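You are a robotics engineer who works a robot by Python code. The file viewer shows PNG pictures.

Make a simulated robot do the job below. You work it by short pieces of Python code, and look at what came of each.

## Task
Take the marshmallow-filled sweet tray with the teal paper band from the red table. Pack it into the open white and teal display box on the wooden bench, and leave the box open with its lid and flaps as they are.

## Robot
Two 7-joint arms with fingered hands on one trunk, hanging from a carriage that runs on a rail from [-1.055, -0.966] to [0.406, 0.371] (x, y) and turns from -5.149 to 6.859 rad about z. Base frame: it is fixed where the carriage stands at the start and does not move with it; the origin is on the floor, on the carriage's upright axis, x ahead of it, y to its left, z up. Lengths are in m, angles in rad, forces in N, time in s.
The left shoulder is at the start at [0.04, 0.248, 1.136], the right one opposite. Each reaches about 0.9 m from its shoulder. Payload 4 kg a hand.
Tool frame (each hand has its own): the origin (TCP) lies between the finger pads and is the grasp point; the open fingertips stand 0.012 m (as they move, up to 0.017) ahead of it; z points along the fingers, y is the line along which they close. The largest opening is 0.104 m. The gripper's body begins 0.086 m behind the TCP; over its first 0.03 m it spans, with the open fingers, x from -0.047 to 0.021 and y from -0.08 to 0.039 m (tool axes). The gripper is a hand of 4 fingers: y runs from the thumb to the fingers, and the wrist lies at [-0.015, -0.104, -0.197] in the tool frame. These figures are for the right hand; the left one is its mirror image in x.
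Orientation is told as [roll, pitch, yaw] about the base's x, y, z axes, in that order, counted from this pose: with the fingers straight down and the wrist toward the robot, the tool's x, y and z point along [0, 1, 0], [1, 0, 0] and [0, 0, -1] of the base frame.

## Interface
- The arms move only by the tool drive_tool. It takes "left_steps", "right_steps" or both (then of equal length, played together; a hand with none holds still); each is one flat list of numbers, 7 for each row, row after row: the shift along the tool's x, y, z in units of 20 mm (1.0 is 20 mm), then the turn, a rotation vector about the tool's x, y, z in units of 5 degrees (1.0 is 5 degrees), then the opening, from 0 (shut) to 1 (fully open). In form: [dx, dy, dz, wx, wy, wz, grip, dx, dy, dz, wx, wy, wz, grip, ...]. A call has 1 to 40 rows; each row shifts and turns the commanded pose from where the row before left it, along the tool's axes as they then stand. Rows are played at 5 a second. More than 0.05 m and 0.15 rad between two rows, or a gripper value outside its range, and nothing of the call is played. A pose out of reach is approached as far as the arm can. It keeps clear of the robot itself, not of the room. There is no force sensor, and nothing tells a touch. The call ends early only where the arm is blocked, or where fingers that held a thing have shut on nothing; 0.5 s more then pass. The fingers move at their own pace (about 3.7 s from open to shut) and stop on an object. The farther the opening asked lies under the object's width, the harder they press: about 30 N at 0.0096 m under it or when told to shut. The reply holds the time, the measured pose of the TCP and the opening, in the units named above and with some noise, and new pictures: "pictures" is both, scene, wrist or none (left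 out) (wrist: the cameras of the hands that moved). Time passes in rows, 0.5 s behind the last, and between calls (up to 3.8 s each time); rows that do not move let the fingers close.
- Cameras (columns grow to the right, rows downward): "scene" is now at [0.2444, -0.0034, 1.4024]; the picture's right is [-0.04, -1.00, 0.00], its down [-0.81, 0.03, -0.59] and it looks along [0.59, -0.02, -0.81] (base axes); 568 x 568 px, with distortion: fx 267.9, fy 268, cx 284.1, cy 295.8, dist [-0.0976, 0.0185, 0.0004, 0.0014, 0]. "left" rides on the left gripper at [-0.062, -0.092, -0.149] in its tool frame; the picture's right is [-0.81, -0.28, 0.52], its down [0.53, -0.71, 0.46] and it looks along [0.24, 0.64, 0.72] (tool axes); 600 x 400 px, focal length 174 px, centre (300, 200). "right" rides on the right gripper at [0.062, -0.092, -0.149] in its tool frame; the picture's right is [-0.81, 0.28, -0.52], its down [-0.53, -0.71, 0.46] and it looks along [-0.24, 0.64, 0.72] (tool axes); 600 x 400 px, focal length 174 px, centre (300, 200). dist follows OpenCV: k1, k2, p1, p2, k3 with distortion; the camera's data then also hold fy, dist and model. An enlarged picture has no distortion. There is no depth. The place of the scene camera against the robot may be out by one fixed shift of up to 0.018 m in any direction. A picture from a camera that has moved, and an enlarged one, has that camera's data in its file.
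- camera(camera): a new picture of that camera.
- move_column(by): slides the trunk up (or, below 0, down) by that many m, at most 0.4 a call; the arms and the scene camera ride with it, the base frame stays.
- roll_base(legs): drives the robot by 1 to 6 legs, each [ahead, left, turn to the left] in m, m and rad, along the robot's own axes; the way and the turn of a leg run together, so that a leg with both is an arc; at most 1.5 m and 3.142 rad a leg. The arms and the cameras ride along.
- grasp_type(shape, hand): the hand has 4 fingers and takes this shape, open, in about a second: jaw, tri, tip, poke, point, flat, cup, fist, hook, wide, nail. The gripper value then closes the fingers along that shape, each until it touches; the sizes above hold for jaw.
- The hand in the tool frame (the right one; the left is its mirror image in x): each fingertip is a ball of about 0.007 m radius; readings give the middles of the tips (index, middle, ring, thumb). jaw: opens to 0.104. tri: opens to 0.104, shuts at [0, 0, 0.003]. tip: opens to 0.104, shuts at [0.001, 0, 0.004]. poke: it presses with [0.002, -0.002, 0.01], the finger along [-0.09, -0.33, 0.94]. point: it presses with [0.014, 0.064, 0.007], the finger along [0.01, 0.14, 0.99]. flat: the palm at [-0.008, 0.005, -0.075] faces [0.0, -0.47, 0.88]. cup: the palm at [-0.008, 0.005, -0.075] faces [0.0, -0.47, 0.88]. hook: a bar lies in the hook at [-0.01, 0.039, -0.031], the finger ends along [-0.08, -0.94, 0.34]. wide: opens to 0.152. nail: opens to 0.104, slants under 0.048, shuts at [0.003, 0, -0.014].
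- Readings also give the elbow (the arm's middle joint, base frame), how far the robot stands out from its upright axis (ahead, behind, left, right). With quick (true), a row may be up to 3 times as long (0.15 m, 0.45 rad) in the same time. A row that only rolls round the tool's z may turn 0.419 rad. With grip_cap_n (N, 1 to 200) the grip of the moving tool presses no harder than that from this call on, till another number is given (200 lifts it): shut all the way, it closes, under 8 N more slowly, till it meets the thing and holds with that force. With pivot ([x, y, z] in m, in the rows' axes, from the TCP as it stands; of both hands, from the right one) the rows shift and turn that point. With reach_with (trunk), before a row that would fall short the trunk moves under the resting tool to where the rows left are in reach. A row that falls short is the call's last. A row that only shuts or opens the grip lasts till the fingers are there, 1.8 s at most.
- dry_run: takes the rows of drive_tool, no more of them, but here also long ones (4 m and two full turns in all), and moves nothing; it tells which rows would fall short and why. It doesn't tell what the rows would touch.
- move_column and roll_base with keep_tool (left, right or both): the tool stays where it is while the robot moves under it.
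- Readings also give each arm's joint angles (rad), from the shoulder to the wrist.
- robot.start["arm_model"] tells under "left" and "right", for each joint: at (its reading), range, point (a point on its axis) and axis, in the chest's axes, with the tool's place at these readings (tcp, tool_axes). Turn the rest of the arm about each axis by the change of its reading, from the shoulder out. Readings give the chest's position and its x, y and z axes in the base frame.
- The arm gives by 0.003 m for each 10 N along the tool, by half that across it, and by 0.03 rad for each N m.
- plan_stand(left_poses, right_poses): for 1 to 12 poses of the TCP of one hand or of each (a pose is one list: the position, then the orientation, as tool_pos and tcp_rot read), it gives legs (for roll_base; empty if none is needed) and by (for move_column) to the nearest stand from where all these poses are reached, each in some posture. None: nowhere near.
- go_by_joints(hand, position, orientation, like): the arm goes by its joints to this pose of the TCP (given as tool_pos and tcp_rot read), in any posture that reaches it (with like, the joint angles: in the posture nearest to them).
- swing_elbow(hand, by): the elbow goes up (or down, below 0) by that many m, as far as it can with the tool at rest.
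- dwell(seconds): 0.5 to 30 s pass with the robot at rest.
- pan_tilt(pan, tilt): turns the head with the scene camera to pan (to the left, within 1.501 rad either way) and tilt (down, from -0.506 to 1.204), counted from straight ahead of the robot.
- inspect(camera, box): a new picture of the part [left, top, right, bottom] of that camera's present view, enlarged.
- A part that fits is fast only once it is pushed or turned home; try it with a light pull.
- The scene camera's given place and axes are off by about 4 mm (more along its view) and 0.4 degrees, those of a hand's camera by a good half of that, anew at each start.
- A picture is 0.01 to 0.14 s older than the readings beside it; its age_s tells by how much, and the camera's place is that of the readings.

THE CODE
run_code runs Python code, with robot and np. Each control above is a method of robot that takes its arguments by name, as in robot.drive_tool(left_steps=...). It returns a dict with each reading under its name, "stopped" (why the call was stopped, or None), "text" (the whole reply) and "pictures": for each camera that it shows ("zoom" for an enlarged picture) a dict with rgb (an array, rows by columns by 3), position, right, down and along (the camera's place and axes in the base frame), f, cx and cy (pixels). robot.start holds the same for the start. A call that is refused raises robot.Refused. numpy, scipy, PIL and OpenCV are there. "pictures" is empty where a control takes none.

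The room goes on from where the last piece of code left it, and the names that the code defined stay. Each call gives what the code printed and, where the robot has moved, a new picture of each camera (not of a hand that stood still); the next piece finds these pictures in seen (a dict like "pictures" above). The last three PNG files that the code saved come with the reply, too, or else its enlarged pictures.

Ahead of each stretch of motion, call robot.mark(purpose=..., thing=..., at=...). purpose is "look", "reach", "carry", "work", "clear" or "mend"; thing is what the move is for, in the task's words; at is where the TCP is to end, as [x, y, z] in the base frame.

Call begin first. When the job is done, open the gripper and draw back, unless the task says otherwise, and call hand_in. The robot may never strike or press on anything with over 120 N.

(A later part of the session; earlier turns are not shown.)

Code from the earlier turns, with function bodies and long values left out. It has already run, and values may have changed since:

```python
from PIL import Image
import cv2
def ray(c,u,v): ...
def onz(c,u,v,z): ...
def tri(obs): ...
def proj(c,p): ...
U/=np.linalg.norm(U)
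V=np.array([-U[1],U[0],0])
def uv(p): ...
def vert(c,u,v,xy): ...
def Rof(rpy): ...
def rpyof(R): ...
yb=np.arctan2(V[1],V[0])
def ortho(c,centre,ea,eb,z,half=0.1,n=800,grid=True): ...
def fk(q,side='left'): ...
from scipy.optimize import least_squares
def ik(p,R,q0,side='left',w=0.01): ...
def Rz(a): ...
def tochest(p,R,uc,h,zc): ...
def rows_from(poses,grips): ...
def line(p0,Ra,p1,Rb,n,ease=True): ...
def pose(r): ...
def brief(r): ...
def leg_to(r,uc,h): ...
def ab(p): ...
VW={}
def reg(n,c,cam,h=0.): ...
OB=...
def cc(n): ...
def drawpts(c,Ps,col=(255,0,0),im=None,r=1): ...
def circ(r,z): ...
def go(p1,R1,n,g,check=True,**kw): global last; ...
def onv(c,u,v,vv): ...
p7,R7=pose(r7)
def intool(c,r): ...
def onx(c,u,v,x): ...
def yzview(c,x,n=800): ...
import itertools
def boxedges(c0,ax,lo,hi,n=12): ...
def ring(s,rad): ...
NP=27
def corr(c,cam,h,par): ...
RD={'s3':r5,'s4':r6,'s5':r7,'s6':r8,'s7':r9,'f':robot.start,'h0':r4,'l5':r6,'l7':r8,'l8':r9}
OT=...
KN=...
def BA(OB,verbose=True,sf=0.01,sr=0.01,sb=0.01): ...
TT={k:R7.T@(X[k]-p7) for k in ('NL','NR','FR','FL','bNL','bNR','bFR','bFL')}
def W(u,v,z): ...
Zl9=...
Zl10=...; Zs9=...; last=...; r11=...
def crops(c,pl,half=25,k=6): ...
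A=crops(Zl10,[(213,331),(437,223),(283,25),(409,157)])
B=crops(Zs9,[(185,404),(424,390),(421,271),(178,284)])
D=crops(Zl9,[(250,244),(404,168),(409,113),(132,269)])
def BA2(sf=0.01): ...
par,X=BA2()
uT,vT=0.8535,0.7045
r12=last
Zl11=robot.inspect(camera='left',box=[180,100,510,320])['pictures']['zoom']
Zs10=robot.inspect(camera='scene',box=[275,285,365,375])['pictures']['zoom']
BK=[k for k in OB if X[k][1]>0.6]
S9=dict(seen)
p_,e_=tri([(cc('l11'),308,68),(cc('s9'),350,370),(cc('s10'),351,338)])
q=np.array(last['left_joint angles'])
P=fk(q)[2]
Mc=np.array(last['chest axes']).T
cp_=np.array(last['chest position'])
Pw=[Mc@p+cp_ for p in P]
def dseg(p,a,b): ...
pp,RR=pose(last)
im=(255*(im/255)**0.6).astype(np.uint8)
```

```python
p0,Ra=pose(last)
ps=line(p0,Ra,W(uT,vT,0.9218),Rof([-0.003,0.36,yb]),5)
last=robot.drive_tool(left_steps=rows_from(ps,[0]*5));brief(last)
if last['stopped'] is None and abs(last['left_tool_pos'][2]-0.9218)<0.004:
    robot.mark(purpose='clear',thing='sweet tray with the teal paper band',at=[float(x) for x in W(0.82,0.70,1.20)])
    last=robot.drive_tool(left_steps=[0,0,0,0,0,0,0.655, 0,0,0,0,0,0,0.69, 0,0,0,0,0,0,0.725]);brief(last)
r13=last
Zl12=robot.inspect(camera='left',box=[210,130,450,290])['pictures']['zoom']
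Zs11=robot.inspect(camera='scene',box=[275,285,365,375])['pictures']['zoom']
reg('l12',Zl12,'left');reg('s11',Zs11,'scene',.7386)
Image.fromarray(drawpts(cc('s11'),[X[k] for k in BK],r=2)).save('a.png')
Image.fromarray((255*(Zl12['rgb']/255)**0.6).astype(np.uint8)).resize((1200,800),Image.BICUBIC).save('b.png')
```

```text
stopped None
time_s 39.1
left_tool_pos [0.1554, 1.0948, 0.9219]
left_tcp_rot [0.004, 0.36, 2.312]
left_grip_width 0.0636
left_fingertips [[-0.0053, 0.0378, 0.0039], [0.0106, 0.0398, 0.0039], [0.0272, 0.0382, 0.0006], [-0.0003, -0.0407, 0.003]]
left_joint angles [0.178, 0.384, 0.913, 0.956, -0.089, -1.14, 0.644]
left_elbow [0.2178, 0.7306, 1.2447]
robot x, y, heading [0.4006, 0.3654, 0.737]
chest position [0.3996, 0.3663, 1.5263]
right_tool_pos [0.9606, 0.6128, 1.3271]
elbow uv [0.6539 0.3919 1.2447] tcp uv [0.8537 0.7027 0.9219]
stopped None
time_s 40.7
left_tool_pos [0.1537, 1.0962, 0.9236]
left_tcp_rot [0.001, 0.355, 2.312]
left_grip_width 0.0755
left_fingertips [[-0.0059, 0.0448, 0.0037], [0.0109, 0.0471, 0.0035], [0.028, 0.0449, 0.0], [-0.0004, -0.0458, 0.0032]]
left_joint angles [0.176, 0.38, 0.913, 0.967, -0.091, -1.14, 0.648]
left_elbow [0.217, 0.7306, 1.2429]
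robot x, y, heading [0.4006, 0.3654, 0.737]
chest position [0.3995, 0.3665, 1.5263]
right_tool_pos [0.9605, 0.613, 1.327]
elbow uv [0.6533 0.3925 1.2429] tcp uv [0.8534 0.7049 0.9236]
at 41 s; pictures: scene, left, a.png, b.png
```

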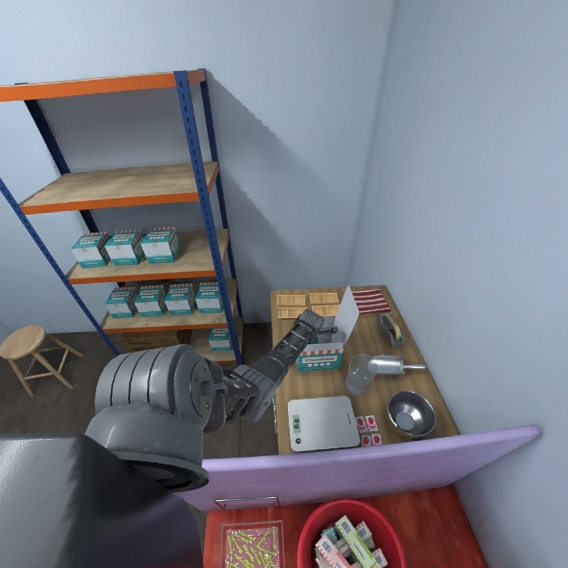

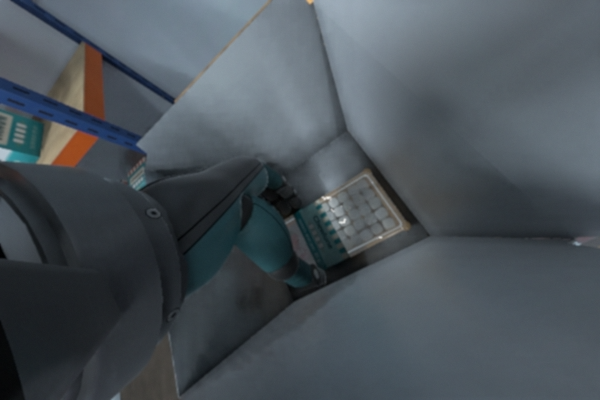

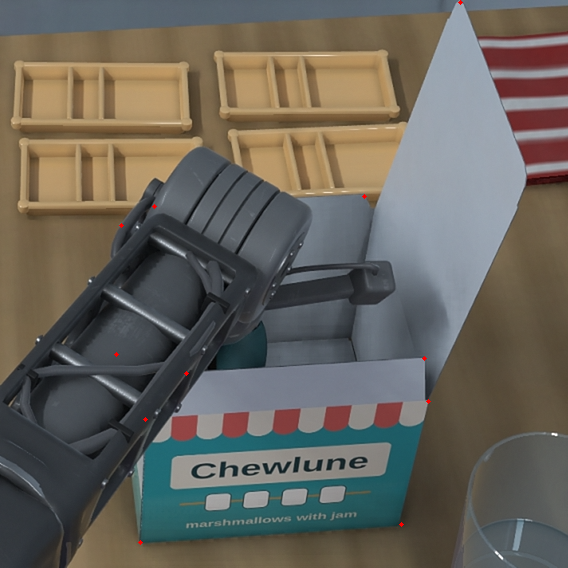

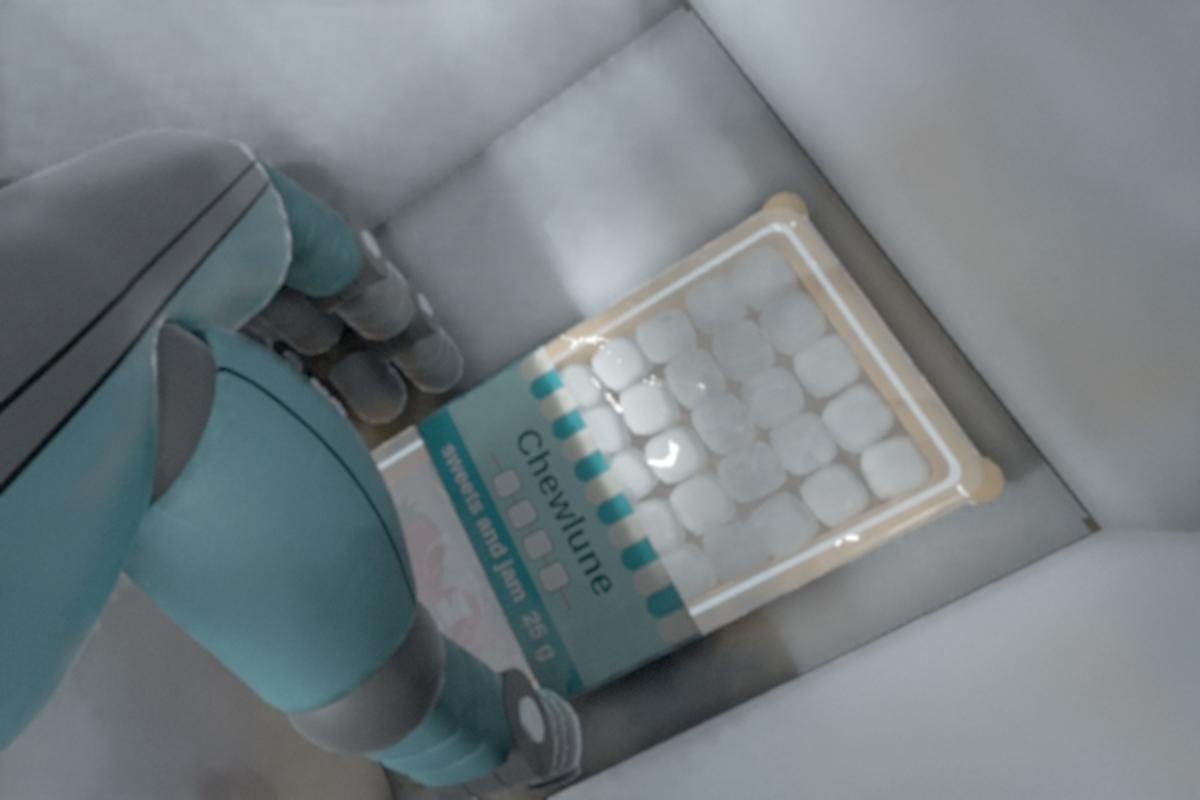

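```python
print([uv(onz(cc('l12'),u/2,v/2,0.910)) for u,v in [(785,212),(982,478)]])
p0,Ra=pose(last);n=16
s=np.linspace(0,1,n+1);s=0.4*s+0.6*(3*s*s-2*s**3)
ps=[];gs=[]
for t in s:
    z_=p0[2]+t*(1.22-p0[2]);k=max(0,(z_-1.10)/0.12)
    ps.append((p0+[0,0,z_-p0[2]]+k*k*(-0.04*U+0.012*V),Ra));gs.append(0.725+0.275*max(0,(z_-1.14)/0.08))
rows=rows_from(ps,[min(g,1.0) for g in gs[1:]])
robot.mark(purpose='clear',thing='sweet tray with the teal paper band',at=[float(x) for x in ps[-1][0]])
d=robot.dry_run(left_steps=rows);print(d['text'])
if 'every row is in reach' in d['text']:
    last=robot.drive_tool(left_steps=rows);brief(last)
    Zl13=robot.inspect(camera='left',box=[270,140,480,280])['pictures']['zoom']
    Zs12=robot.inspect(camera='scene',box=[275,285,365,375])['pictures']['zoom'];reg('s12',Zs12,'scene',.7386)
    Image.fromarray(drawpts(cc('s12'),[X[k] for k in BK],r=2)).save('a.png')
    Image.fromarray((255*(Zl13['rgb']/255)**0.7).astype(np.uint8)).save('b.png')
```

```text
[array([0.9427, 0.7267, 0.91  ]), array([0.9426, 0.6639, 0.91  ])]
every row is in reach
left fingertips at the last pose, as now bent (base frame): [[0.093, 1.112, 1.198], [0.079, 1.102, 1.197], [0.067, 1.091, 1.201], [0.145, 1.046, 1.231]]
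stopped None
time_s 44.3
left_tool_pos [0.1156, 1.0797, 1.2178]
left_tcp_rot [0.002, 0.361, 2.313]
left_grip_width 0.1038
left_fingertips [[-0.0067, 0.0592, 0.0033], [0.0124, 0.0584, 0.0041], [0.0283, 0.0604, -0.0002], [0.0003, -0.0593, 0.0006]]
left_joint angles [0.162, 0.504, 1.025, 1.674, -0.026, -1.939, 0.478]
left_elbow [0.1849, 0.7463, 1.2618]
robot x, y, heading [0.4006, 0.3654, 0.737]
chest position [0.3996, 0.3663, 1.5262]
right_tool_pos [0.9606, 0.6128, 1.327]
elbow uv [0.6402 0.4257 1.2618] tcp uv [0.8142 0.7185 1.2178]
at 44 s; pictures: scene, left, a.png, b.png
```

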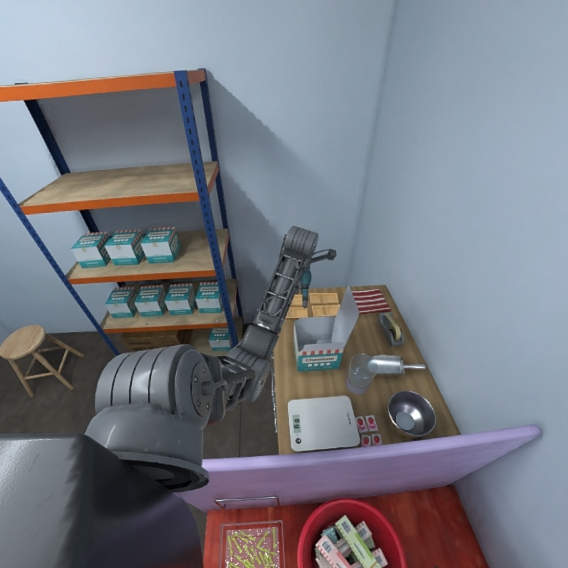

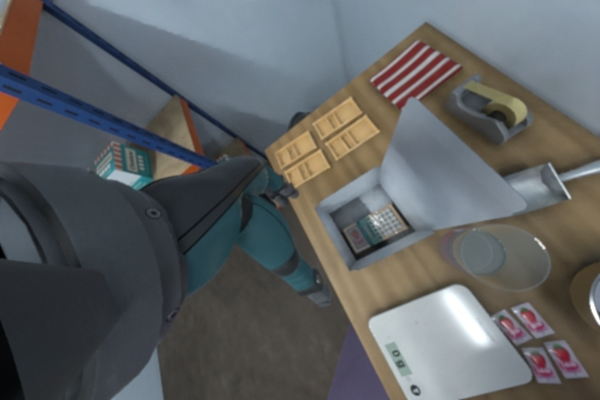

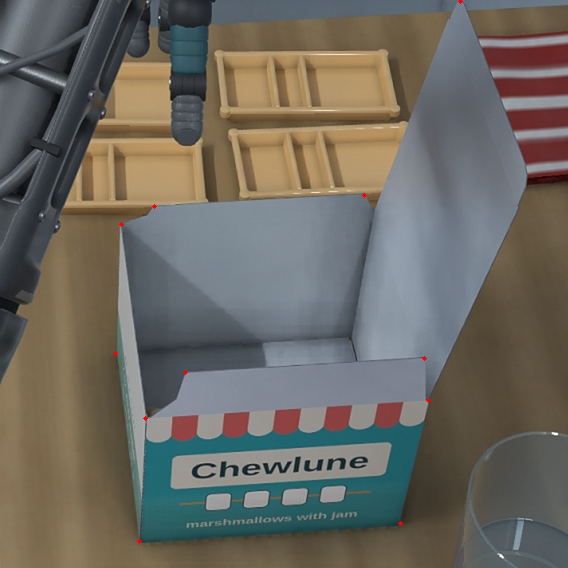

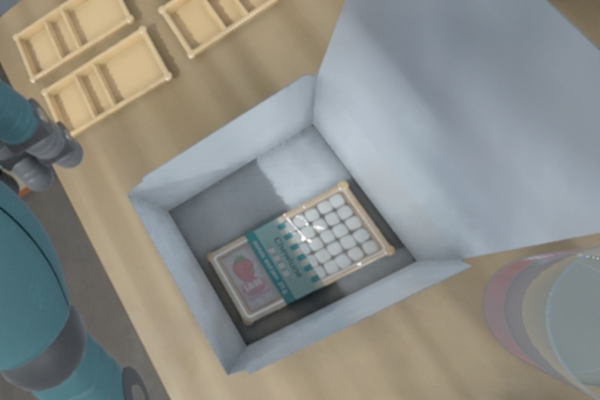

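Request:
hand_in()

```text
Handed in.
```

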